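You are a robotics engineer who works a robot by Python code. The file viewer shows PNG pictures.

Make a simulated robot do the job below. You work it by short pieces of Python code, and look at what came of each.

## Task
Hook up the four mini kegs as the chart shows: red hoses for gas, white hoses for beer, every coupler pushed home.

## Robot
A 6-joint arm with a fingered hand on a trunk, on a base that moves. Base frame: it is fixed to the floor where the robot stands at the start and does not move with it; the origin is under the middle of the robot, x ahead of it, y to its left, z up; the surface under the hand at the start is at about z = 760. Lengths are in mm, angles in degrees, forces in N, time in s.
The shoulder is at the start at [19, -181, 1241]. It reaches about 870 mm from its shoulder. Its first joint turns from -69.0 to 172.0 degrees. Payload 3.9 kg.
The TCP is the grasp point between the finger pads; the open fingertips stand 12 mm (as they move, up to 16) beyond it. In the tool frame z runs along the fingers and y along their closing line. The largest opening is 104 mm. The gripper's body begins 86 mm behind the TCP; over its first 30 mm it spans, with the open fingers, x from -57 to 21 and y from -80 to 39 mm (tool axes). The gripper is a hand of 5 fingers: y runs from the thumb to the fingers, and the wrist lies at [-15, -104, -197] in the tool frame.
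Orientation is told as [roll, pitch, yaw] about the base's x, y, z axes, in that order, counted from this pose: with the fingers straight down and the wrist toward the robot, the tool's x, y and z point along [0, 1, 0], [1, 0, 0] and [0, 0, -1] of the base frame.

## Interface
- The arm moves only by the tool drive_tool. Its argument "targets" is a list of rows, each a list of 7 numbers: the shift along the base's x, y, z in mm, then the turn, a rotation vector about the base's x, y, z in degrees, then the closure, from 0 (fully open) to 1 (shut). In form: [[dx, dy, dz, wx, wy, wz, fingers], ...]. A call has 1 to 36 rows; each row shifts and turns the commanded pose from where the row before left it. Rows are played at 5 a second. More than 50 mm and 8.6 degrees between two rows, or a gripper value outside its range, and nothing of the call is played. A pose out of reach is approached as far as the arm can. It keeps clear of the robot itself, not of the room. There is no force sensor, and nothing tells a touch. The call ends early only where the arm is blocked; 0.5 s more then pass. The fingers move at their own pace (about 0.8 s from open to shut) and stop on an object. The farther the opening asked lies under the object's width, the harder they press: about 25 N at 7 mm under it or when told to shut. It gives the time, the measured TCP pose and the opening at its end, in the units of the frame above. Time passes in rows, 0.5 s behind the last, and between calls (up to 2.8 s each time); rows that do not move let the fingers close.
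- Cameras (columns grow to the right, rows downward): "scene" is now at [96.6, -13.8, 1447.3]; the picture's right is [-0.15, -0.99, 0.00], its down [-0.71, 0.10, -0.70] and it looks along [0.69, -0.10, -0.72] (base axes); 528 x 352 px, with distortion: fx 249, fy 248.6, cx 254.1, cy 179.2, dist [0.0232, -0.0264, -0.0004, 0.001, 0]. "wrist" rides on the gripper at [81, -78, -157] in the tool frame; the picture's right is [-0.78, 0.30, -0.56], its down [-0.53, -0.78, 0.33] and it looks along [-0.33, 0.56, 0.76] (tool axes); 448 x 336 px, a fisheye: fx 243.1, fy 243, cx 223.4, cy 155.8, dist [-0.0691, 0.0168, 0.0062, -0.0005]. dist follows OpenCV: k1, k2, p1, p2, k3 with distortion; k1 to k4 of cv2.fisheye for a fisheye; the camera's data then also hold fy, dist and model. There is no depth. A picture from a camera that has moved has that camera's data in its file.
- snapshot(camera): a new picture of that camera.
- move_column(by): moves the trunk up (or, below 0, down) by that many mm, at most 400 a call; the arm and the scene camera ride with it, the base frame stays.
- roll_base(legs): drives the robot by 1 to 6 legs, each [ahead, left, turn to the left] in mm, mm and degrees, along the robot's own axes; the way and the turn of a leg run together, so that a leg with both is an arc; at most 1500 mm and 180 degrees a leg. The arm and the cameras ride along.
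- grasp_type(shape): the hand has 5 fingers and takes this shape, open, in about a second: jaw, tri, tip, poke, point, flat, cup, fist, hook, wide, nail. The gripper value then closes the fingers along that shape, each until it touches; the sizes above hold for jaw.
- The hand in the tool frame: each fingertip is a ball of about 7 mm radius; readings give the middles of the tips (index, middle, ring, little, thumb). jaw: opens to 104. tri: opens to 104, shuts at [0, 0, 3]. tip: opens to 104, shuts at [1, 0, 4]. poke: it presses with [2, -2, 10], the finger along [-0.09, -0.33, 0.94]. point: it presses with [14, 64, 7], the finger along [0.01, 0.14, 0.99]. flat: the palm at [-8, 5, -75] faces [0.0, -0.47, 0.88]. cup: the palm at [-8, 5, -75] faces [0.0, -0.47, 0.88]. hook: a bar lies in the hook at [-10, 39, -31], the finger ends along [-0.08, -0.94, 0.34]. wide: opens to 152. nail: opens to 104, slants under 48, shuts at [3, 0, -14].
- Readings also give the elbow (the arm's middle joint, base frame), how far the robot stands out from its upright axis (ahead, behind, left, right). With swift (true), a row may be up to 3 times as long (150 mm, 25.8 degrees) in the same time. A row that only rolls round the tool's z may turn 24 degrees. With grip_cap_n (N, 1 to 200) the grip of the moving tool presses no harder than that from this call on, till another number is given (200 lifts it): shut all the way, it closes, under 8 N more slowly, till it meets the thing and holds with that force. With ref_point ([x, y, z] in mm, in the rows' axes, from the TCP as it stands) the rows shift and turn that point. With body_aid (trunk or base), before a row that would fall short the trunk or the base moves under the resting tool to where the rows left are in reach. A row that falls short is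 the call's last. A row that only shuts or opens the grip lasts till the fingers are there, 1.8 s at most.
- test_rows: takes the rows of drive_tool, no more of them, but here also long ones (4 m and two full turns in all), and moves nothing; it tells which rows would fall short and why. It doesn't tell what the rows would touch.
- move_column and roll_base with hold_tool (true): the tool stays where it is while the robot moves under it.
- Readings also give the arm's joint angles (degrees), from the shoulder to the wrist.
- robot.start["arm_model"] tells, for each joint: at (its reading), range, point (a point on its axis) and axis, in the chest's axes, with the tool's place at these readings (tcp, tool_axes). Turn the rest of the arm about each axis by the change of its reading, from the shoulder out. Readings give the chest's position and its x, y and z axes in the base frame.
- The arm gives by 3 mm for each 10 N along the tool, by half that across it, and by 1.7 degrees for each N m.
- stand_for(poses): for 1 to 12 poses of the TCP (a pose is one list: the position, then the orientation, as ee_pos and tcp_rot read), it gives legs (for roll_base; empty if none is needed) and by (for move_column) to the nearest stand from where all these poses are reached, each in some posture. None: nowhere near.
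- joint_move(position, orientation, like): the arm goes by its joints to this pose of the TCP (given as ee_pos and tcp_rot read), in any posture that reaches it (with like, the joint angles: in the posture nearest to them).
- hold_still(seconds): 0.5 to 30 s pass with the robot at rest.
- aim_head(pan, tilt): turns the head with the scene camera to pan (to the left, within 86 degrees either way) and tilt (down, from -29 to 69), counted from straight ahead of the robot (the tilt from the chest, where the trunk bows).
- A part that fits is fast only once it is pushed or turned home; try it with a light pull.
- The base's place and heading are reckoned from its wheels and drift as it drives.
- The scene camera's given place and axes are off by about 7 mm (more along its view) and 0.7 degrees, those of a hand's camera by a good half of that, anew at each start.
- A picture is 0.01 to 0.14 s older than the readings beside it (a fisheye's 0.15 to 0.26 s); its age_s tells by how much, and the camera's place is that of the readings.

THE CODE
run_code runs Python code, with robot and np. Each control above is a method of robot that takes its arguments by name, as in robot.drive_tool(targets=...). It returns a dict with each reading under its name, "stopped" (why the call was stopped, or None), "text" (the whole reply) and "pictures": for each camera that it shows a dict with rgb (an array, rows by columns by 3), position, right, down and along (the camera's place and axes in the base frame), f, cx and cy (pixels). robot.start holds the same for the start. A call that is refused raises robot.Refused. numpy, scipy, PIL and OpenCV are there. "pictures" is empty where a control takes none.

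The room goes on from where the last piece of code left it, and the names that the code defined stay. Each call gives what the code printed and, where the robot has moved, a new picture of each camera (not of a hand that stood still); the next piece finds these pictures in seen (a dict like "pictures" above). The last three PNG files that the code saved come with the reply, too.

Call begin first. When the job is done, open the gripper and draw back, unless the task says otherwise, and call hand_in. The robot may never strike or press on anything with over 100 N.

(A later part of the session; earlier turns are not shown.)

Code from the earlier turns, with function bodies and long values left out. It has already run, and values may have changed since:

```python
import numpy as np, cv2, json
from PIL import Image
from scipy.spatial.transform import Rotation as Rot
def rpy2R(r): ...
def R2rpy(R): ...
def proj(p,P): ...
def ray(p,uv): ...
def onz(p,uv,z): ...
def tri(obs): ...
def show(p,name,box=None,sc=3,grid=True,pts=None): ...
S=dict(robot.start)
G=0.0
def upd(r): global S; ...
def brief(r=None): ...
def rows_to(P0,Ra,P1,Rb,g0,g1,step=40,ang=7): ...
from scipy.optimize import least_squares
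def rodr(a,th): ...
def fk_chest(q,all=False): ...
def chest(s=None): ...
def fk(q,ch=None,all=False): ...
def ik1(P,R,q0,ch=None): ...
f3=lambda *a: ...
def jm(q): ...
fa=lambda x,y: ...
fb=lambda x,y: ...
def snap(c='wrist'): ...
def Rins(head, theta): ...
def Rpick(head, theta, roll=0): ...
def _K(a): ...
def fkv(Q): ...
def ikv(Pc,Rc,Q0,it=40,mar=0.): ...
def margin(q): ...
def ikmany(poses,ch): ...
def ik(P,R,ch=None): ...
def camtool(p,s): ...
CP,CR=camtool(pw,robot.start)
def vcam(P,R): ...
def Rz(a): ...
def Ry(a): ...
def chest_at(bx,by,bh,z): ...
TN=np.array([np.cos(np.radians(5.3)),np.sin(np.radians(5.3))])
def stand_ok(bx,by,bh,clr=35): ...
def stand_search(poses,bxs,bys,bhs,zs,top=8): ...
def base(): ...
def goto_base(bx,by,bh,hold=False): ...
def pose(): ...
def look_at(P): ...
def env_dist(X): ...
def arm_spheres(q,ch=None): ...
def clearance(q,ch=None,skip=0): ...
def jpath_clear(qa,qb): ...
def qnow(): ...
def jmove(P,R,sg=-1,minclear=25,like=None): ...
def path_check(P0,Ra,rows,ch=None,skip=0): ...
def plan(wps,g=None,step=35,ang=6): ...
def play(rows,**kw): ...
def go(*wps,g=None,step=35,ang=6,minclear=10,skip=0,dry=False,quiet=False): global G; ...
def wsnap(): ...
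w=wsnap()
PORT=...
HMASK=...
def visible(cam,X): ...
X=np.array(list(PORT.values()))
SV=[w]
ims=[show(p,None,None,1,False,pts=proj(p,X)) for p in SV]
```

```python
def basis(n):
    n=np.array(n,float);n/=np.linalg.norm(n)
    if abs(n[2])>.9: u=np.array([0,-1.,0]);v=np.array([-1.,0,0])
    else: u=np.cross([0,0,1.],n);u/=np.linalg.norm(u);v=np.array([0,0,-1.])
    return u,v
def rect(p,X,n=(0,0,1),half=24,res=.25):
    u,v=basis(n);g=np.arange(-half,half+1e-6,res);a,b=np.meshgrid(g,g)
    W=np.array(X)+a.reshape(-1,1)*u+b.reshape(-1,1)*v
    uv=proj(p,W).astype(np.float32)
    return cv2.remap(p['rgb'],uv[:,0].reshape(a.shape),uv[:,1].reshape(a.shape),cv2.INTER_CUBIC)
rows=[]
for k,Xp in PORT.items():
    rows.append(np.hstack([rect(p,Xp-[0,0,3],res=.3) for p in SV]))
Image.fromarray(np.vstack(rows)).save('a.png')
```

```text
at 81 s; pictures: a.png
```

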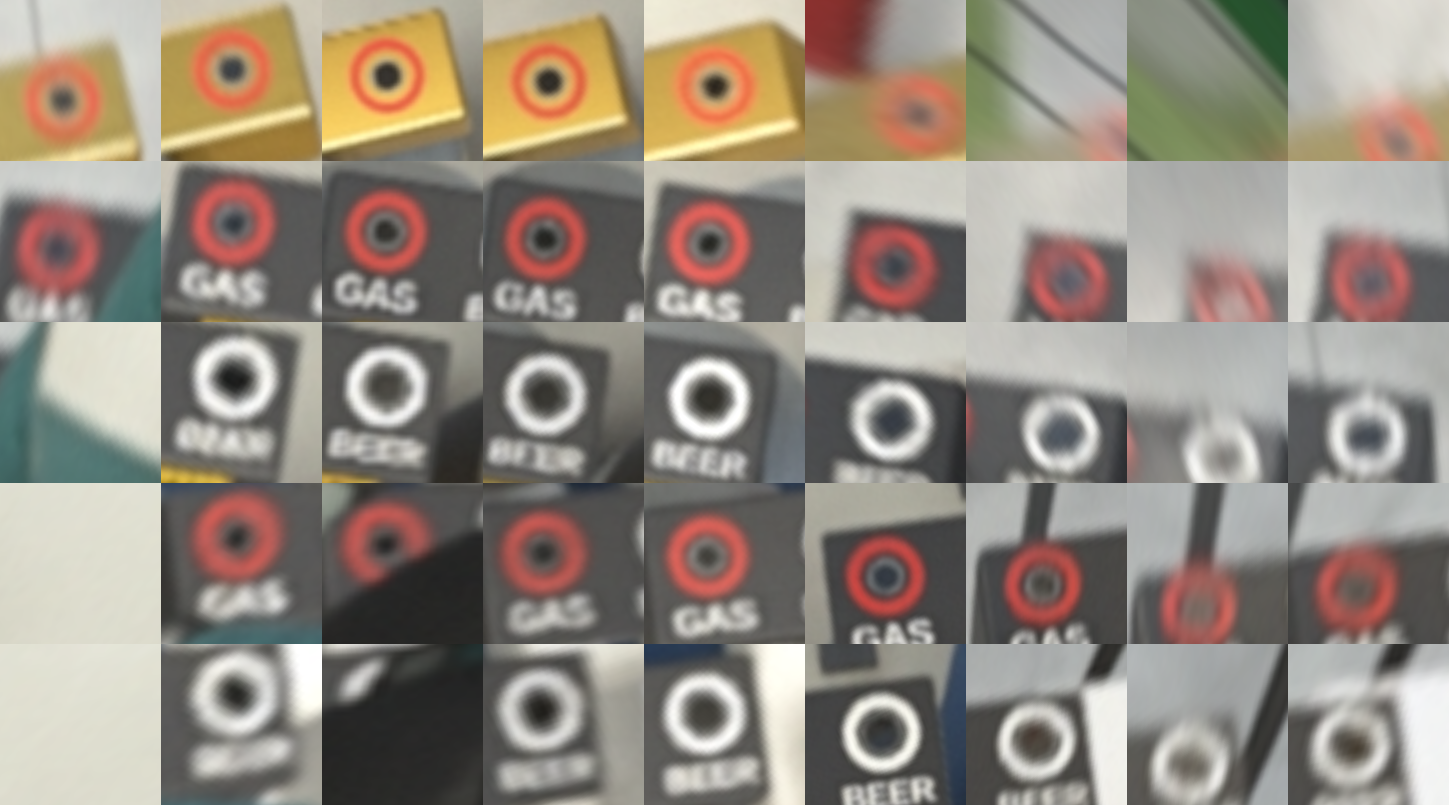

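```python
def ringfit(p,X,kind,n=(0,0,1),search=10,ro=11.5,ri=6.8):
    res=.25;half=14+search
    im=rect(p,X,n,half,res).astype(np.float32)
    f=(im[...,0]-im[...,1]) if kind=='r' else im.min(2)
    g=np.arange(-14,14+1e-6,res);a,b=np.meshgrid(g,g);r=np.hypot(a,b)
    T=((r<ro)&(r>ri)).astype(np.float32)
    if kind=='t': T=np.where(r<4.5,0,np.where(r<ro,1,.8)).astype(np.float32)
    T=cv2.GaussianBlur(T,(0,0),4)
    m=(r<=13.6).astype(np.float32)
    c=cv2.matchTemplate(f,T,cv2.TM_CCOEFF_NORMED,mask=m);c=np.nan_to_num(c,nan=0,posinf=0,neginf=0)
    j,i=np.unravel_index(np.argmax(c),c.shape);sc=c[j,i];di=dj=0
    if 0<i<c.shape[1]-1 and 0<j<c.shape[0]-1:
        di=.5*(c[j,i-1]-c[j,i+1])/(c[j,i-1]-2*sc+c[j,i+1]);dj=.5*(c[j-1,i]-c[j+1,i])/(c[j-1,i]-2*sc+c[j+1,i])
    else: sc=0
    u,v=basis(n);W=np.array(X)+((i+di)*res-search)*u+((j+dj)*res-search)*v
    return proj(p,W)[0],float(sc),W
kindof=lambda k:'t' if k.startswith('tap') else ('w' if k.endswith('B') else 'r')
def detect(views,names,ports,search=10,minsc=.8,cal=lambda p:p,minel=12):
    O=[]
    for i,p in enumerate(views):
        pc=cal(p)
        for k in names:
            X=ports[k];n=(0,0,1) if not k.startswith('tap') else -np.r_[TN,0]
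            d=pc['position']-X;el=np.degrees(np.arcsin(d@np.array(n)/np.linalg.norm(d)))
            if el<minel or not visible(pc,X)[0]: continue
            uv,sc,W=ringfit(pc,X,kindof(k),n,search)
            if sc>minsc: O.append((i,k,uv,sc))
    return O
PT0={k:v-[0,0,4] for k,v in PORT.items()}
O=detect(SV,list(PORT),PT0,12)
def camadj(p,d,src='cam'):
    q=dict(p)
    if src=='cam': M=np.array([p['right'],p['down'],p['along']]);pos=p['position']
    else: M=CR@p['R'].T;pos=p['P']+p['R']@CP
    U,_,Vt=np.linalg.svd(M);M=U@Vt
    q['position']=pos+M.T@d[:3];M=Rot.from_rotvec(d[3:6],degrees=True).as_matrix()@M
    q['right'],q['down'],q['along']=M
    return q
def ba(views,O,ports,src):
    names=sorted({o[1] for o in O})
    def f(x):
        cams=[camadj(p,x[:6],src) for p in views];r=[]
        for i,k,uv,sc in O:
            j=names.index(k);r+=list(proj(cams[i],x[6+3*j:9+3*j])[0]-uv)
        return np.r_[r,x[:3]/8,x[3:6]/1.]
    o=least_squares(f,np.r_[np.zeros(6),np.concatenate([ports[k] for k in names])],loss='soft_l1')
    return o.x[:6],{k:o.x[6+3*j:9+3*j] for j,k in enumerate(names)},o.fun[:-6].reshape(-1,2)
for src in ['cam','tcp']:
    d,pp,r=ba(SV,O,PT0,src);print(src,d.round(2),{k:v.round(1).tolist() for k,v in pp.items()},r.std())
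    for o,rr in zip(O,r): print(o[0],o[1],round(o[3],2),rr.round(1),end='; ')
    print()
for p in SV: print(p['R'].T@(p['position']-p['P']),Rot.from_matrix(np.array([p['right'],p['down'],p['along']])@p['R']@CR.T).as_rotvec(degrees=True).round(2))
```

```text
cam [ 2.88  0.67  0.17  0.5  -0.21  0.06] {'gas': [831.6, 214.4, 1018.9], 'lagerB': [847.3, 69.9, 987.6], 'lagerG': [853.9, 111.3, 987.2], 'stoutB': [839.4, -95.9, 988.3], 'stoutG': [834.4, -54.1, 988.0]} 0.39903990210167817
0 gas 0.91 [-0.2 -0.6]; 1 gas 0.9 [0.2 0.1]; 1 lagerG 0.9 [ 0.2 -0. ]; 1 lagerB 0.88 [ 0.1 -0.1]; 2 gas 0.92 [ 0.6 -0.3]; 2 lagerG 0.93 [ 0.2 -0.3]; 2 lagerB 0.94 [ 0.1 -0.3]; 3 gas 0.92 [-0.2  0. ]; 3 lagerG 0.94 [-0.  -0.1]; 3 lagerB 0.94 [-0.  -0.1]; 3 stoutG 0.93 [ 0.1 -0.1]; 3 stoutB 0.9 [ 0.1 -0. ]; 4 gas 0.91 [-0.8 -0. ]; 4 lagerG 0.94 [-0.4  0.2]; 4 lagerB 0.94 [-0.5  0.3]; 4 stoutG 0.94 [-0.3  0.7]; 4 stoutB 0.94 [-0.3  0.8]; 5 gas 0.82 [0.1 0.7]; 5 lagerG 0.92 [-0.1  0.8]; 5 lagerB 0.96 [-0.1  0.8]; 5 stoutG 0.95 [-0.   0.9]; 5 stoutB 0.95 [-0.   0.8]; 6 lagerG 0.9 [ 0.3 -0.8]; 6 lagerB 0.94 [ 0.3 -0.7]; 6 stoutG 0.97 [-0.1 -0.5]; 6 stoutB 0.96 [-0.1 -0.5]; 7 stoutG 0.86 [0.4 0. ]; 7 stoutB 0.87 [ 0.4 -0.1]; 8 stoutG 0.91 [ 0.1 -0.6]; 8 stoutB 0.88 [ 0.1 -0.5]; 
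tcp [-0.62 -1.62  2.56  0.73 -0.51 -0.3 ] {'gas': [834.0, 214.6, 1018.4], 'lagerB': [848.2, 70.1, 986.1], 'lagerG': [855.2, 111.6, 986.1], 'stoutB': [838.4, -95.7, 986.1], 'stoutG': [833.8, -53.8, 986.1]} 0.4287911828863589
0 gas 0.91 [-0.7 -0.4]; 1 gas 0.9 [ 0.3 -0.3]; 1 lagerG 0.9 [ 0.3 -0.4]; 1 lagerB 0.88 [ 0.4 -0.3]; 2 gas 0.92 [ 0.2 -0.4]; 2 lagerG 0.93 [-0.2 -0.5]; 2 lagerB 0.94 [-0.3 -0.4]; 3 gas 0.92 [-0.4  0.4]; 3 lagerG 0.94 [-0.4  0.2]; 3 lagerB 0.94 [-0.4  0.1]; 3 stoutG 0.93 [-0.5  0.2]; 3 stoutB 0.9 [-0.5  0.2]; 4 gas 0.91 [0.  0.4]; 4 lagerG 0.94 [0.2 0.5]; 4 lagerB 0.94 [0.2 0.6]; 4 stoutG 0.94 [0.  0.5]; 4 stoutB 0.94 [-0.1  0.4]; 5 gas 0.82 [ 0.4 -0.1]; 5 lagerG 0.92 [0.2 0. ]; 5 lagerB 0.96 [0.2 0.2]; 5 stoutG 0.95 [0.2 0.3]; 5 stoutB 0.95 [0.2 0.3]; 6 lagerG 0.9 [-0.  -0.4]; 6 lagerB 0.94 [ 0.1 -0.5]; 6 stoutG 0.97 [ 0.4 -0.9]; 6 stoutB 0.96 [ 0.4 -0.8]; 7 stoutG 0.86 [-0.9  0.7]; 7 stoutB 0.87 [-0.8  0.8]; 8 stoutG 0.91 [ 0.7 -0.1]; 8 stoutB 0.88 [ 0.7 -0.1]; 
[  80.08036285  -80.08696617 -157.66100765] [-0.09  0.17  0.15]
[  80.89247092  -78.2097365  -158.89926138] [-0.16 -0.03  0.01]
[  81.65723348  -78.91648794 -158.17643362] [-0.14 -0.01  0.17]
[  82.97015263  -79.53400729 -157.32363286] [-0.06 -0.12  0.19]
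[  81.32572385  -77.82527526 -157.09466309] [-0.1  -0.02  0.19]
[  81.4954095   -78.45195998 -158.31187007] [-0.37 -0.1   0.1 ]
[  80.7990761   -77.14044314 -156.78201853] [-0.13  0.08  0.11]
[  81.77881491  -80.09936589 -158.00635119] [-0.29 -0.03  0.18]
[  80.40430299  -79.34794554 -157.87201018] [-0.24  0.11  0.29]
at 81 s; pictures: none, as the robot has not moved
```

```python
CP=np.mean([p['R'].T@(p['position']-p['P']) for p in SV],0)
CR=Rot.from_matrix([np.array([p['right'],p['down'],p['along']])@p['R'] for p in SV]).mean().as_matrix()
print(CP,CR)
def camadj(p,d,src='avg'):
    q=dict(p)
    M1=np.array([p['right'],p['down'],p['along']]);M2=CR@p['R'].T
    pos=(p['position']+p['P']+p['R']@CP)/2
    U,_,Vt=np.linalg.svd(M1+M2);M=U@Vt
    q['R']=M.T@CR;q['P']=pos-q['R']@CP
    q['position']=pos+M.T@d[:3];M=Rot.from_rotvec(d[3:6],degrees=True).as_matrix()@M
    q['right'],q['down'],q['along']=M
    return q
DC,pp,r=ba(SV,O,PT0,'avg');print(DC.round(2),{k:v.round(1).tolist() for k,v in pp.items()},r.std())
PORT.update(pp)
cal=lambda p:camadj(p,DC)
def W():
    upd(robot.hold_still(seconds=0.5));return cal(wsnap())
go(([660,150,1020],Rpick(80,10)),([670,170,900],Rpick(95,0)),g=0.7)
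w1=W()
go(([690,190,830],Rpick(95,0)))
w2=W()
show(w1,'a',(100,120,280,260),6);show(w2,'b',(120,120,300,260),6)
```

```text
[  81.2670608   -78.84579863 -157.79191651] [[-0.77609611  0.29597156 -0.55684437]
 [-0.53489373 -0.77666131  0.3326949 ]
 [-0.33401125  0.55605579  0.76107716]]
[ 1.83 -0.26  0.74  0.71 -0.36 -0.18] {'gas': [832.8, 214.5, 1018.5], 'lagerB': [847.8, 70.0, 986.8], 'lagerG': [854.6, 111.5, 986.6], 'stoutB': [838.9, -95.7, 987.2], 'stoutG': [834.1, -53.9, 987.1]} 0.33563909284328713
go 20 {'ok': True, 'margin': 18, 'clear': (62, 'gas', 6), 'dq': 6, 'q': [12, 8, 0, 92, -16, -76, 41]}
  at [669.5 171.3 898.2] err [-0.5  1.3 -1.8] [-0.1  0.1  0.1]
go 3 {'ok': True, 'margin': 30, 'clear': (35, 'gas', 6), 'dq': 7, 'q': [17, 7, 0, 72, -19, -61, 46]}
  at [691.3 189.6 830.8] err [ 1.3 -0.4  0.8] [0.  0.  0.1]
at 88 s; pictures: scene, wrist, a.png, b.png
```

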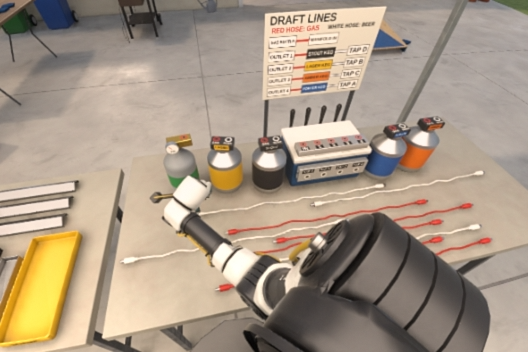

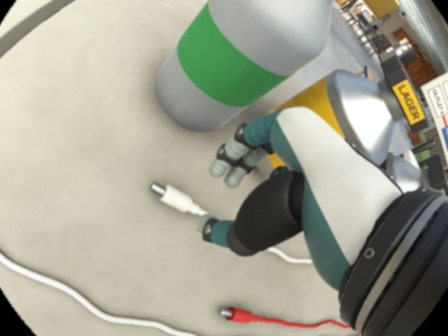

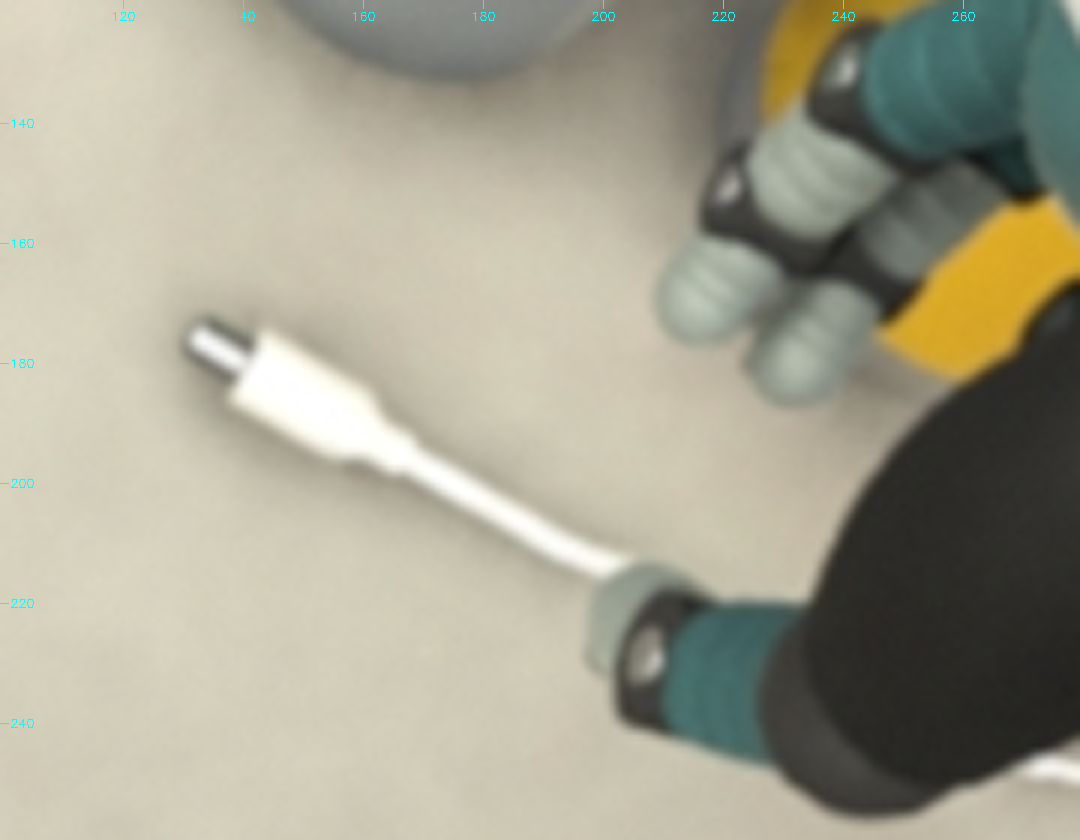

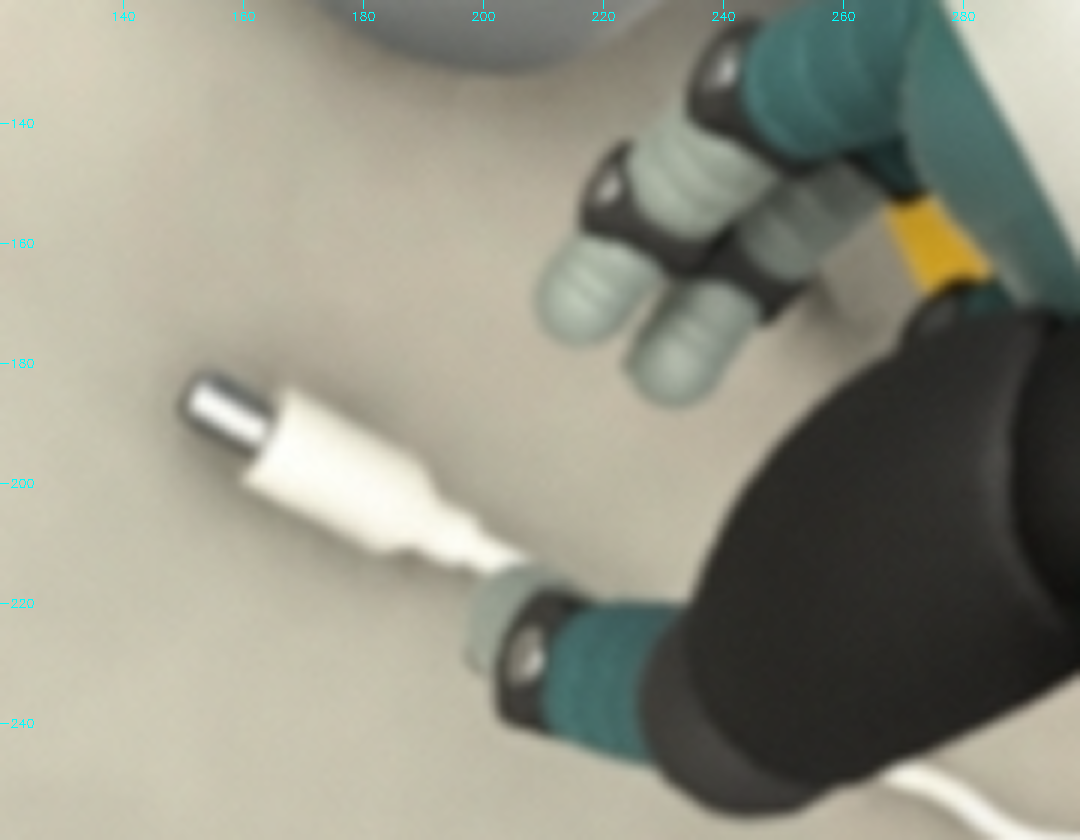

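```python
go(([670,140,810],Rpick(95,0)))
w3=W()
go(([680,170,815],Rpick(130,15)))
w4=W()
go(([660,190,815],Rpick(65,0)))
w5=W()
Xc=np.array([693,215,768.])
CV=[w1,w2,w3,w4,w5]
ims=[]
for p in CV:
    ims.append(rect(p,Xc,half=40,res=.2))
for i,im in enumerate(ims):
    for k in range(0,401,50): cv2.line(im,(k,0),(k,6),(0,0,255));cv2.line(im,(0,k),(6,k),(0,0,255))
Image.fromarray(np.vstack([np.hstack(ims[:3]),np.hstack(ims[3:]+[ims[0]*0])])).save('a.png')
```

```text
go 2 {'ok': True, 'margin': 32, 'clear': (38, 'table', 1), 'dq': 5, 'q': [8, 10, 0, 79, -16, -60, 47]}
  at [668.9 139.1 811.3] err [-1.1 -0.9  1.3] [0.  0.  0.1]
go 7 {'ok': True, 'margin': 35, 'clear': (37, 'table', 1), 'dq': 8, 'q': [10, 23, 0, 78, 37, -52, 1]}
  at [680.8 171.1 815.9] err [0.8 1.1 0.9] [ 0.1  0.2 -0.1]
go 12 {'ok': True, 'margin': 23, 'clear': (41, 'table', 1), 'dq': 8, 'q': [20, 0, 0, 63, -36, -73, 79]}
  at [659.9 188.8 814.4] err [-0.1 -1.2 -0.6] [-0.2 -0.1 -0. ]
at 95 s; pictures: scene, wrist, a.png
```

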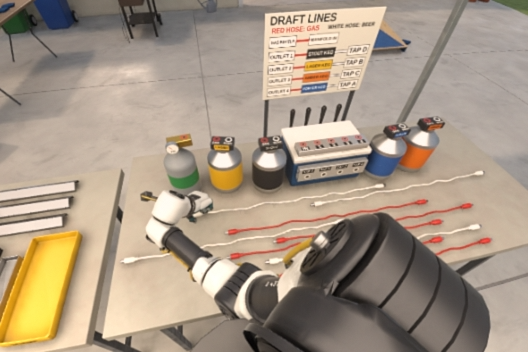

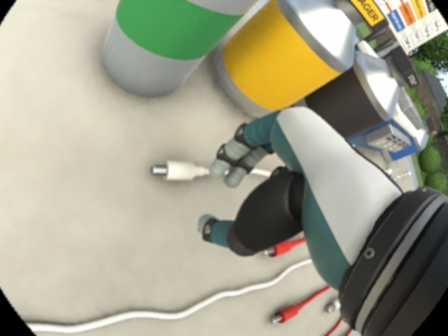

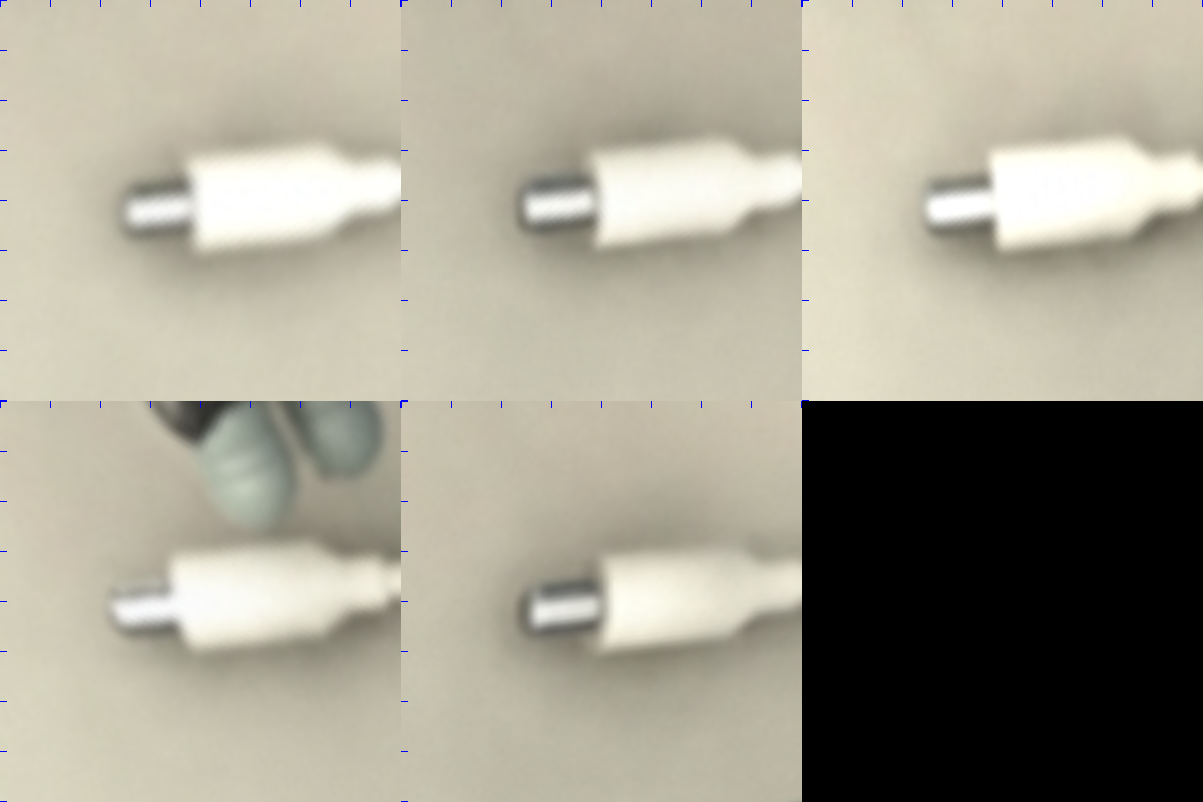

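```python
from scipy.ndimage import map_coordinates
DIM=dict(rb=8.6,lb=27.,rt=5.3,lt=14.5)
def sil(cam,F,a,D=None,ends=True):
    # silhouette samples: returns 3D points, outward 3D directions, tag
    D=D or DIM;v=cam['position']-F;vp=v-a*(v@a);dist=np.linalg.norm(vp);e1=vp/dist;e2=np.cross(a,e1)
    Pn=[];N=[];T=[]
    for sgn in (1,-1):
        for s in np.linspace(-D['lb']+3,-2.5,9):
            c=D['rb']/dist;n=e1*c+sgn*e2*np.sqrt(1-c*c);Pn.append(F+a*s+n*D['rb']);N.append(n);T.append('b')
        for s in np.linspace(4,D['lt']-3.5,5):
            c=D['rt']/dist;n=e1*c+sgn*e2*np.sqrt(1-c*c);Pn.append(F+a*s+n*D['rt']);N.append(n);T.append('t')
    for ph in np.radians([-60,-40,-20,0,20,40,60]):
        n=e1*np.cos(ph)+e2*np.sin(ph);Pn.append(F+n*D['rb']);N.append(a);T.append('f')
    front=(v@a)>D['lt']
    for ph in np.radians([-30,0,30]):
        n=(-e1 if front else e1)*np.cos(ph)+e2*np.sin(ph);Pn.append(F+a*D['lt']+n*(D['rt']-1.2));N.append(a);T.append('e')
    return np.array(Pn),np.array(N),np.array(T)
def outline(cam,F,a,D=None):
    D=D or DIM;v=cam['position']-F;e1=v-a*(v@a);e1/=np.linalg.norm(e1);e2=np.cross(a,e1)
    prof=[(-42,5),(-32,5),(-D['lb'],D['rb']),(0,D['rb']),(0,D['rt']),(D['lt']-1.2,D['rt']),(D['lt'],D['rt']-1.2)]
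    L=[proj(cam,[F+a*s+e2*r for s,r in prof]+[F+a*s-e2*r for s,r in prof[::-1]])]
    ph=np.linspace(-np.pi/2,np.pi/2,13)
    L.append(proj(cam,[F+D['rb']*(e1*np.cos(p)+e2*np.sin(p)) for p in ph]))
    return L
def circ(cam,X,n,r):
    u,v=basis(n);ph=np.linspace(0,2*np.pi,33)
    n=np.array(n,float);u=u-n*(u@n);u/=np.linalg.norm(u);v=np.cross(n,u)
    return proj(cam,[X+r*(u*np.cos(p)+v*np.sin(p)) for p in ph])
def zoom(cam,ctr,half=40,sc=6,lines=(),pts=None,grid=False):
    u,v=np.round(ctr).astype(int);im=cv2.copyMakeBorder(cam['rgb'],200,200,200,200,cv2.BORDER_CONSTANT)
    u=int(np.clip(u,-100,cam['rgb'].shape[1]+100));v=int(np.clip(v,-100,cam['rgb'].shape[0]+100))
    c=cv2.resize(im[v-half+200:v+half+200,u-half+200:u+half+200],None,fx=sc,fy=sc,interpolation=cv2.INTER_CUBIC).copy()
    o=np.array([u-half-.5,v-half-.5])
    for L in lines: cv2.polylines(c,[np.round(((np.array(L)-o)*sc-.5)*8).astype(np.int32)],False,(0,255,0),1,cv2.LINE_AA,3)
    if pts is not None:
        for p in pts: cv2.circle(c,tuple(np.round((np.array(p)-o)*sc-.5).astype(int).tolist()),2,(0,0,255),-1)
    if grid:
        for x in range((u-half)//10*10+10,u+half,10):
            X=int((x-o[0])*sc);cv2.line(c,(X,0),(X,6),(0,255,255));cv2.putText(c,str(x),(X-12,17),0,.35,(0,255,255))
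        for y in range((v-half)//10*10+10,v+half,10):
            Y=int((y-o[1])*sc);cv2.line(c,(0,Y),(6,Y),(0,255,255));cv2.putText(c,str(y),(8,Y+4),0,.35,(0,255,255))
    return c
def edges(cam,F,a,D=None,rng=2.5,color='w'):
    Pn,N,T=sil(cam,F,a,D);uv=proj(cam,Pn);d=proj(cam,Pn+N*.5)-uv;d/=np.linalg.norm(d,axis=1)[:,None]
    ts=np.arange(-rng-1,rng+1.01,.125);XY=uv[:,None]+ts[None,:,None]*d[:,None]
    im=cam['rgb'].astype(np.float32)
    I=np.stack([map_coordinates(im[...,c],[XY[...,1],XY[...,0]],order=3,mode='nearest') for c in range(3)],-1)
    g=I[:,16:]-I[:,:-16] if False else I[:,12:]-I[:,:-12];tt=ts[6:-6]
    out=[];w=[]
    for i in range(len(uv)):
        if T[i] in 'bf':
            s=-(g[i].mean(1)) if color=='w' else -(g[i,:,0]-g[i,:,1])
        else: s=g[i].mean(1)
        s=s*np.exp(-.5*(tt/(1.5*rng))**2)
        k=np.argmax(s);out.append(uv[i]+tt[k]*d[i]);w.append(0 if k in(0,len(s)-1) else np.clip(s[k]/20,0,1))
    return np.array(out),d,np.array(w),T
def axis_of(h,pit=0): return np.array([np.cos(np.radians(h))*np.cos(np.radians(pit)),np.sin(np.radians(h))*np.cos(np.radians(pit)),np.sin(np.radians(pit))])
x=np.array([693,216.5,768,95,0,8.6,5.3,14.5])
for it in range(4):
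    D=dict(rb=x[5],lb=27,rt=x[6],lt=x[7]);E=[edges(p,x[:3],axis_of(x[3],x[4]),D) for p in CV]
    def f(x):
        D=dict(rb=x[5],lb=27,rt=x[6],lt=x[7])
        return np.concatenate([((proj(p,sil(p,x[:3],axis_of(x[3],x[4]),D)[0])-e[0])*e[1]).sum(1)*e[2] for p,e in zip(CV,E)])
    o=least_squares(f,x,loss='soft_l1',f_scale=.3);x=o.x;print(x.round(2),o.fun.std())
ims=[zoom(p,proj(p,x[:3])[0],32,6,outline(p,x[:3],axis_of(x[3],x[4]),D),e[0][e[2]>.3]) for p,e in zip(CV,E)]
Image.fromarray(np.vstack([np.hstack(ims[:3]),np.hstack(ims[3:]+[ims[0]*0])])).save('a.png')
```

```text
[691.79 217.19 769.53  95.73  -2.06   8.39   5.25  14.53] 0.34629335009920187
[691.66 217.26 769.73  95.8   -2.     8.36   5.24  14.57] 0.34342201149460144
[691.64 217.26 769.8   95.76  -2.05   8.36   5.21  14.58] 0.34792937459772666
[691.68 217.24 769.72  95.72  -2.15   8.36   5.24  14.61] 0.3496974041123208
at 95 s; pictures: a.png
```

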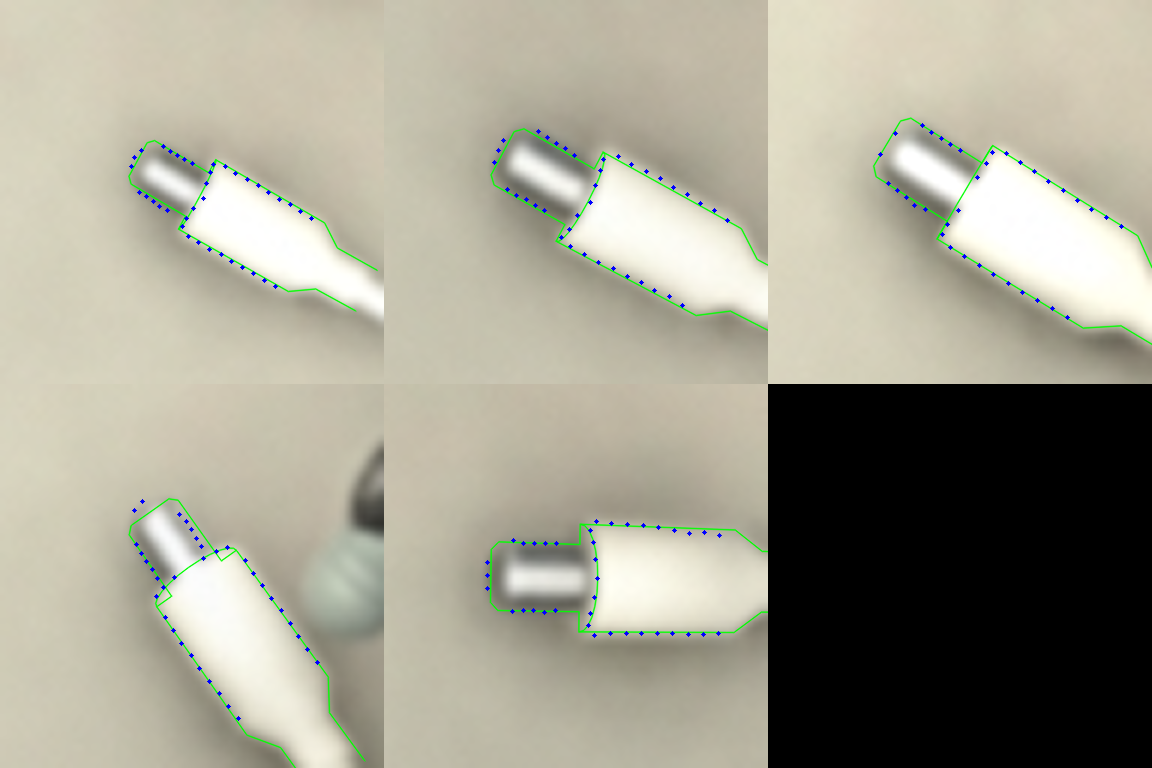

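```python
DIM=dict(rb=8.35,lb=27.,rt=5.2,lt=14.5)
ZA=769.5
def fit_table(cam,F,h,color,z=None,its=(4,3,2,2),mask=None):
    z=ZA if z is None else z
    x=np.array([F[0],F[1],h],float)
    for rng in its:
        e=edges(cam,np.r_[x[:2],z],axis_of(x[2]),rng=rng,color=color)
        wt=e[2]*np.where(e[3]=='e',.5,1)
        if mask is not None: wt=wt*mask(e[0])
        f=lambda x:((proj(cam,sil(cam,np.r_[x[:2],z],axis_of(x[2]))[0])-e[0])*e[1]).sum(1)*wt
        o=least_squares(f,x,loss='soft_l1',f_scale=.3);x=o.x
    return np.r_[x[:2],z],x[2],float(np.sqrt((o.fun**2).sum()/max((wt**2).sum(),1e-6))),float(wt.mean())
def rel(d,w=(0,0,0),g=None,step=20,ang=5,**kw):
    global G
    if g is not None: G=g
    d=np.array(d,float);w=np.array(w,float);n=int(max(1,np.ceil(np.linalg.norm(d)/step),np.ceil(np.linalg.norm(w)/ang)))
    return play([list(d/n)+list(w/n)+[G]]*n,**kw)
def grasp_pose(F,h,th=15,back=17.5,up=6.0):
    return np.array(F)-axis_of(h)*back+[0,0,up],Rpick(h,th)
F,h=x[:3],x[3]
Pg,Rg=grasp_pose(np.r_[F[:2],ZA],h)
go((Pg+[0,0,25],Rg),minclear=5)
w=W();F,h,rms,wm=fit_table(w,F,h,'w');print(F,h,rms,wm,w['P'],S['fingertips'])
tips=[w['P']+w['R']@np.array(t) for t in S['fingertips']]
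Image.fromarray(zoom(w,(205,195),60,7,outline(w,F,axis_of(h)),proj(w,tips),True)).save('a.png')
```

```text
go 6 {'ok': True, 'margin': 25, 'clear': (26, 'table', 1), 'dq': 7, 'q': [13, 11, 0, 70, -5, -47, 49]}
  at [694.8 200.8 799.6] err [ 1.4  1.  -0.9] [-0.3 -0.  -0. ]
[692.64583204 217.14214758 769.5       ] 97.10351213767338 0.30957251086903576 0.8805370680361163 [694.34048397 200.36799676 800.87578017] [[8.0, 23.4, 3.3], [-8.4, 21.5, 4.2], [-25.5, -6.1, -55.7], [-36.0, -8.4, -61.1], [0.3, -23.5, 2.7]]
at 97 s; pictures: scene, wrist, a.png
```

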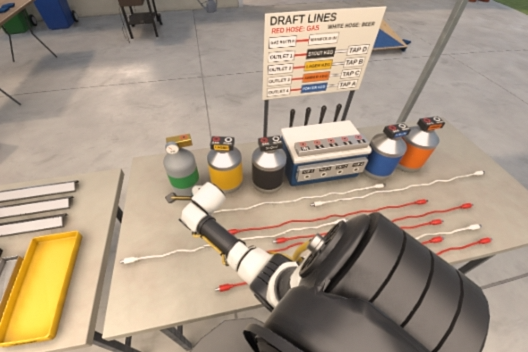

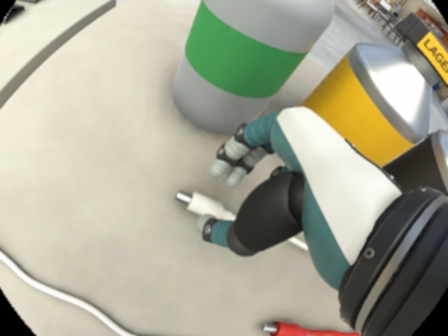

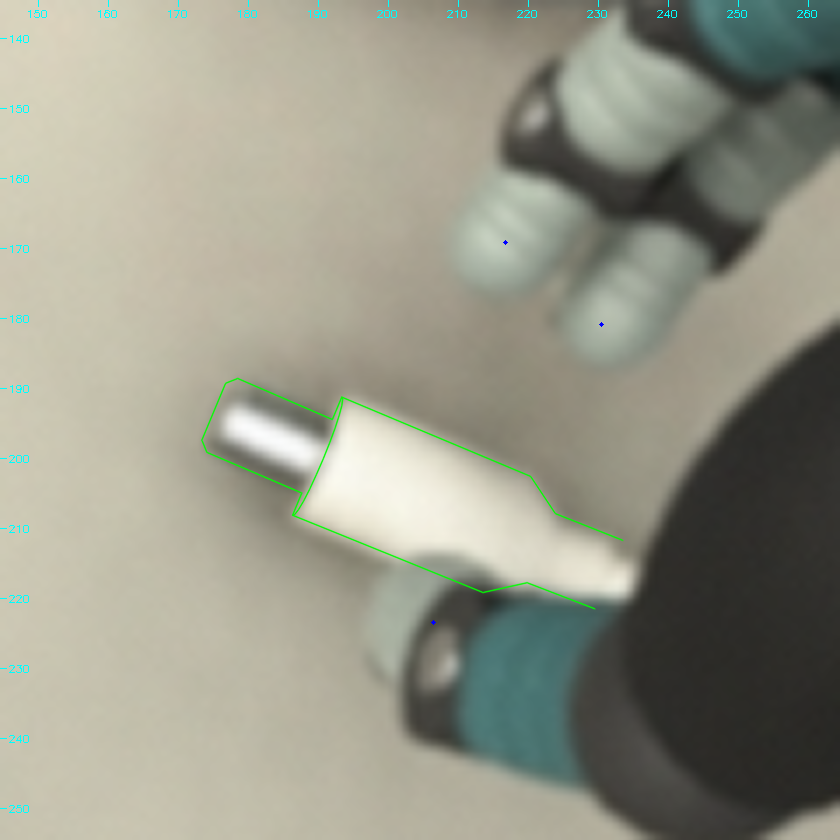

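```python
h=96.3
Pg,Rg=grasp_pose(F,h)
rel(Pg-w['P']+[0,0,3],Rot.from_matrix(Rg@w['R'].T).as_rotvec(degrees=True),step=12)
w=W();F,h,rms,wm=fit_table(w,F,h,'w');print(F,h,rms,wm,w['P'],S['fingertips'])
tips=[w['P']+w['R']@np.array(t) for t in S['fingertips']]
a=zoom(w,(205,195),45,7,outline(w,F,axis_of(h)),proj(w,tips),True)
Pg,Rg=grasp_pose(F,96.3)
rel(Pg-w['P'],step=12)
w=W();F,h,rms,wm=fit_table(w,F,h,'w');print(F,h,rms,wm,w['P'],S['fingertips'])
tips=[w['P']+w['R']@np.array(t) for t in S['fingertips']]
b=zoom(w,(205,195),45,7,outline(w,F,axis_of(h)),proj(w,tips),True)
Image.fromarray(np.hstack([a,b])).save('a.png')
```

```text
[692.51295597 217.35857334 769.5       ] 96.21501636885422 0.3720775229089467 0.9013357840532822 [693.88305872 199.3207224  778.24464476] [[8.0, 23.4, 3.3], [-8.4, 21.5, 4.2], [-25.5, -6.1, -55.7], [-36.0, -8.4, -61.1], [0.3, -23.5, 2.7]]
[692.9476098  217.14737124 769.5       ] 96.62900662541597 0.37895892105215584 0.8973797133127261 [695.305154   200.00976183 775.77908251] [[8.0, 23.4, 3.3], [-8.4, 21.5, 4.2], [-25.5, -6.1, -55.7], [-36.0, -8.4, -61.1], [0.3, -23.5, 2.7]]
at 100 s; pictures: scene, wrist, a.png
```

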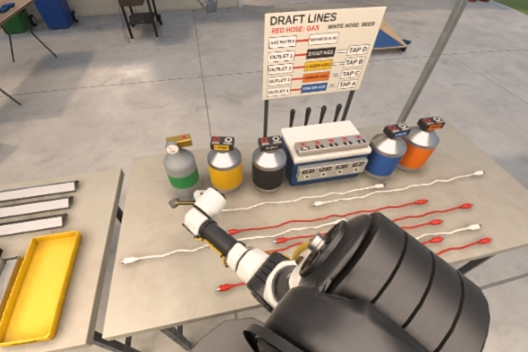

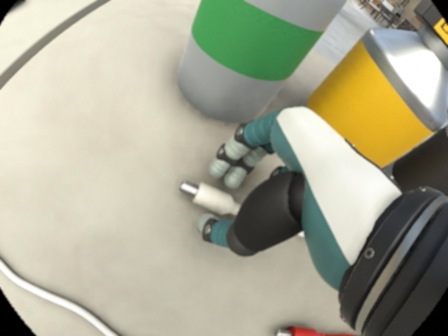

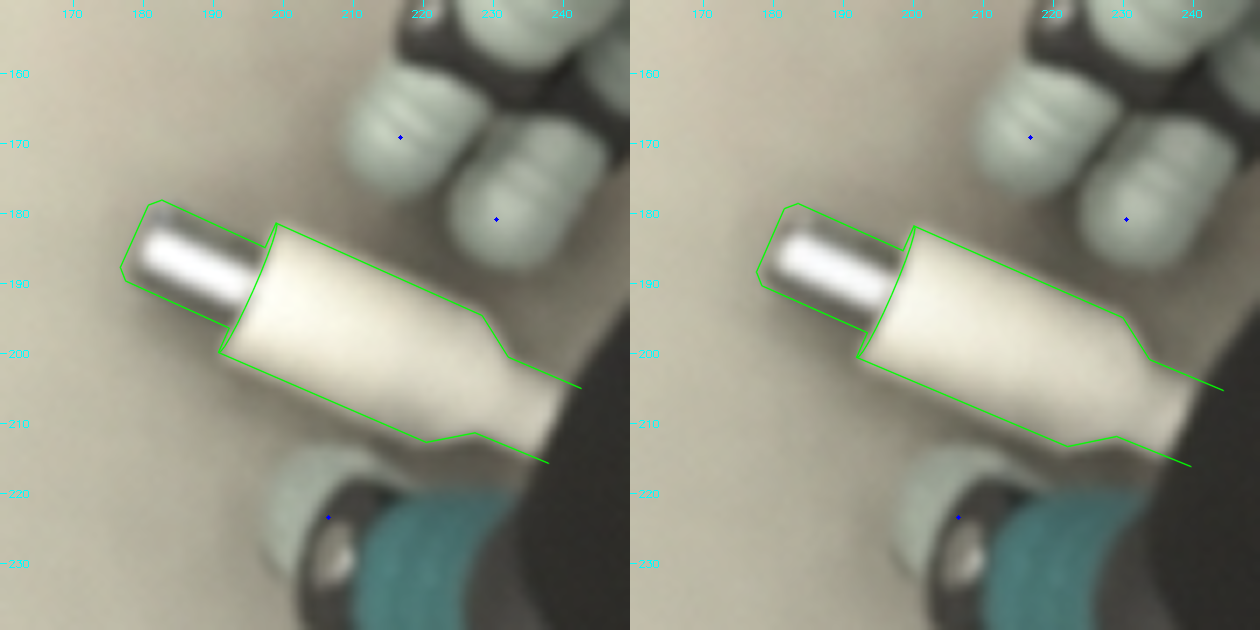

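```python
def notfinger(cam):
    tips=[cam['P']+cam['R']@np.array(cam['tips'][i]) for i in (0,1,4)];tp=proj(cam,tips)
    def m(uv):
        d=np.linalg.norm(uv[:,None]-tp[None],axis=2)
        return ((d[:,0]>10.5)&(d[:,1]>10.5)&(d[:,2]>12.5)&(uv[:,0]<tp[2,0]+8)).astype(float)
    return m
def handview(w,F,a,extra=(),half=45,sc=7):
    tips=[w['P']+w['R']@np.array(w['tips'][i]) for i in (0,1,4)]
    return zoom(w,(205,190),half,sc,list(outline(w,F,a))+list(extra),proj(w,tips),True)
play([[0,0,0,0,0,0,g] for g in (0.76,0.82,0.88,0.94,1,1)]);G=1.
w=W();F,h,rms,wm=fit_table(w,F,h,'w',mask=notfinger(w));print(F,h,rms,wm,w['P'],S['fingertips'],S['finger_gap'])
Ft=w['R'].T@(F-w['P']);at=w['R'].T@axis_of(h);print(Ft,at)
a=handview(w,F,axis_of(h))
rel([0,0,40],step=8)
w=W();print(S['fingertips'],S['finger_gap'])
b=handview(w,w['P']+w['R']@Ft,w['R']@at)
Image.fromarray(np.hstack([a,b])).save('a.png')
```

```text
[691.23315284 218.25552115 769.5       ] 95.16417258083108 0.608029567423372 0.28865276030059256 [696.97460938 200.88169936 780.68381203] [[8.1, 7.4, 2.1], [-7.7, 12.0, 2.6], [-25.0, -4.6, -66.6], [-36.5, -4.4, -71.2], [3.2, -6.0, 0.3]] 10.2
[14.25694175 -3.92682062 15.53098033] [0.96342412 0.01746021 0.26741186]
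[[9.9, -1.3, 0.2], [-10.5, -7.7, -3.1], [-25.4, -6.3, -60.4], [-35.4, -7.4, -66.0], [2.2, 14.1, -4.9]] 0.1
at 105 s; pictures: scene, wrist, a.png
```

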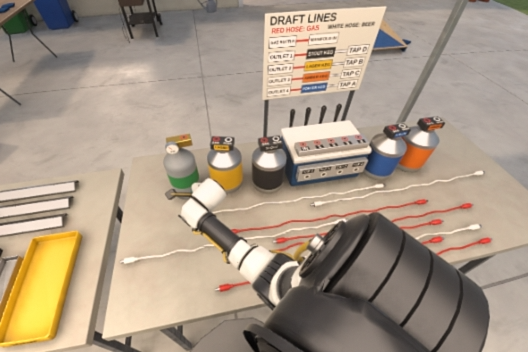

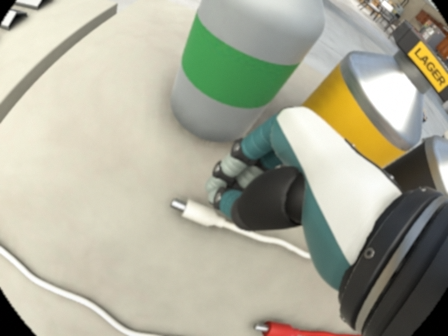

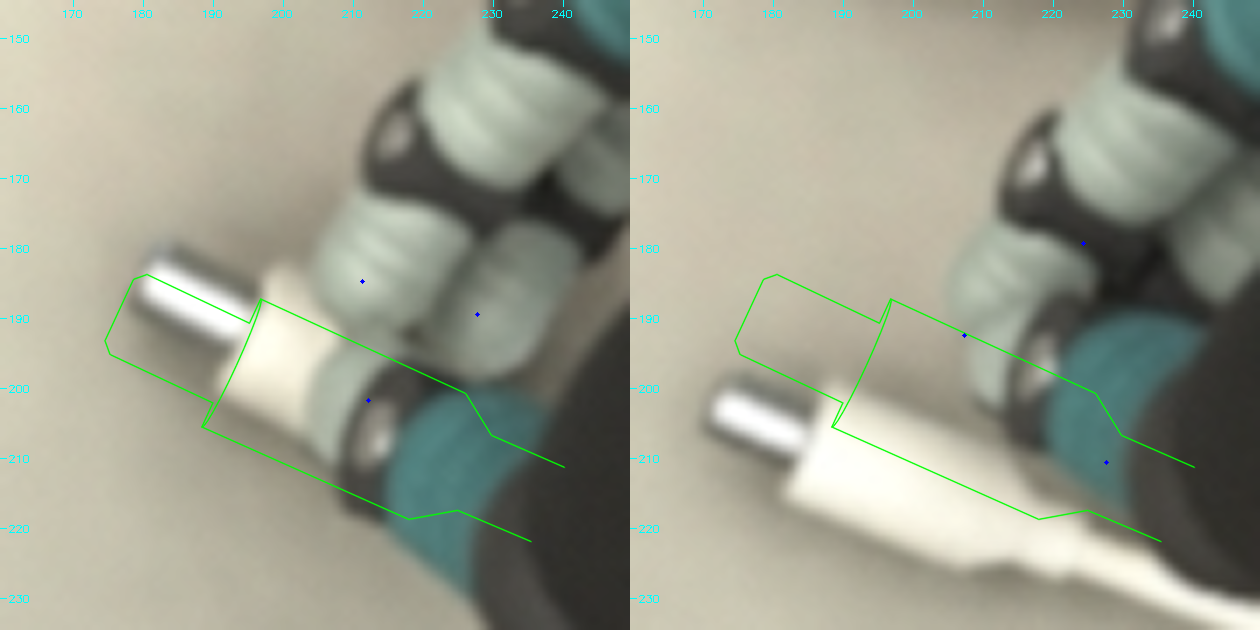

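```python
rel([0,0,0],g=.7);rel([0,0,0])
w=W();F,h,rms,wm=fit_table(w,[692.5,217.3],96.5,'w');print(F,h,rms,wm)
Pg,Rg=grasp_pose(F,h,0,17.5,4)
rel(Pg-w['P']+[0,0,15],Rot.from_matrix(Rg@w['R'].T).as_rotvec(degrees=True),step=12)
w=W();F,h,rms,wm=fit_table(w,F,h,'w');print(F,h,rms,wm)
Pg,Rg=grasp_pose(F,h,0,17.5,4)
rel(Pg-w['P']+[0,0,3],step=12)
ims=[]
for i in range(6):
    w=W();F,h,rms,wm=fit_table(w,F,h,'w')
    print(i,w['P'].round(1),(w['R'].T@(F-w['P'])).round(2),round(h,1),[S['fingertips'][j] for j in (0,1,4)])
    ims.append(handview(w,F,axis_of(h),half=45,sc=5))
    if i<5: rel([0,0,-1.5])
Image.fromarray(np.vstack([np.hstack(ims[:3]),np.hstack(ims[3:])])).save('a.png')
```

```text
[688.49353345 218.24239269 769.5       ] 97.29999537103795 0.16165802526919512 0.9460563776171411
[689.2192907  218.62751938 769.5       ] 96.8836597696563 0.39747728853449976 0.7688796909895116
0 [692.4 200.7 782.2] [17.49 -1.38 12.71] 97.3 [[6.7, 1.8, -2.0], [-10.5, -2.5, -7.2], [-0.1, 10.0, -7.1]]
1 [693.2 200.7 782. ] [17.25 -1.79 12.5 ] 97.2 [[6.9, 1.1, -1.8], [-10.5, -2.5, -7.2], [-0.1, 10.0, -7.1]]
2 [693.1 201.4 782.1] [17.26 -1.9  12.62] 97.2 [[6.8, 1.2, -3.2], [-10.5, -2.5, -7.2], [-0.1, 10.0, -7.1]]
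3 [693.5 202.1 781.7] [16.74 -2.63 12.25] 96.9 [[7.2, -0.5, -2.9], [-10.0, -3.0, -8.5], [0.0, 9.2, -7.1]]
4 [694.8 201.8 780.6] [17.02 -3.39 11.07] 97.1 [[7.2, -0.5, -2.9], [-10.0, -3.0, -8.5], [0.0, 9.2, -7.1]]
5 [695.4 202.3 779.9] [16.76 -3.9  10.39] 97.0 [[7.2, -0.3, -3.4], [-10.0, -3.0, -8.5], [0.0, 9.2, -7.1]]
at 129 s; pictures: scene, wrist, a.png
```

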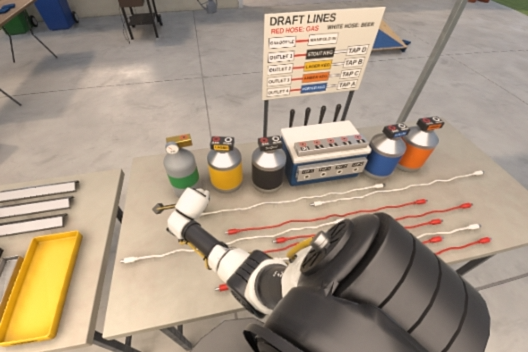

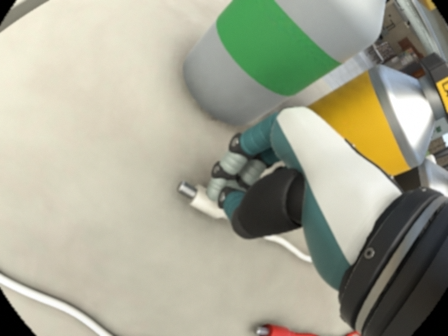

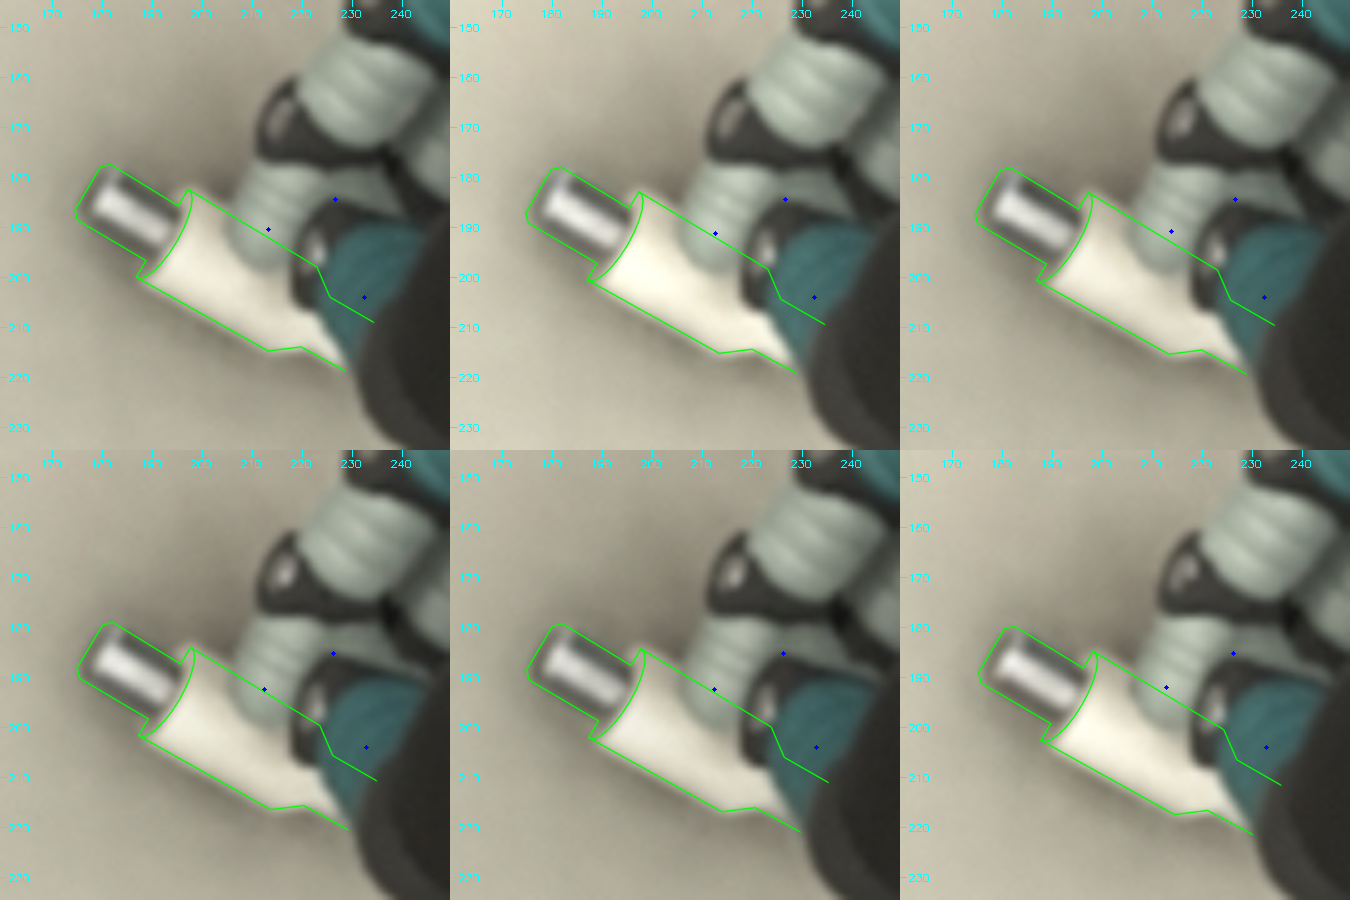

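```python
rel([0,0,50],step=15);print(G,S['fingertips'],S['finger_gap'])
rel([0,0,0],g=0.);rel([0,0,0]);print(S['text'])
```

```text
0.7 [[7.6, 1.7, -1.9], [-10.0, -3.0, -8.5], [-25.4, -7.4, -56.1], [-37.0, -7.5, -62.1], [0.0, 9.2, -7.1]] 14.6
clock: 133.6
ee_pos: [691.6, 199.9, 817.3]
tcp_rot: [-0.2, 0.2, 7.2]
finger_gap: 103.6
shape: tri
fingertips: [[9.3, 58.8, 2.4], [-9.0, 58.7, 3.6], [-25.4, -7.4, -56.1], [-37.0, -7.5, -62.1], [0.3, -58.6, 2.2]]
joint angles: [17.7, 6.2, 0.0, 69.1, -19.1, -58.4, 44.3]
elbow: [327.4, 4.3, 1036.8]
joints allow a turn about the tool's z of: [70.0, -100.0]
trunk travel left (down, up): [-445.0, 12.0]
robot x, y, heading: [73.7, 62.9, 46.0]
stands out: [591.0, 311.0, 296.0, 407.0]
chest position: [58.5, 33.8, 1342.2]
chest axes: [[0.6935, 0.7205, -0.0016], [-0.7205, 0.6935, 0.0024], [0.0028, -0.0006, 1.0]]
head pan, tilt: [-50.7, 48.0]
at 134 s; pictures: scene, wrist
```

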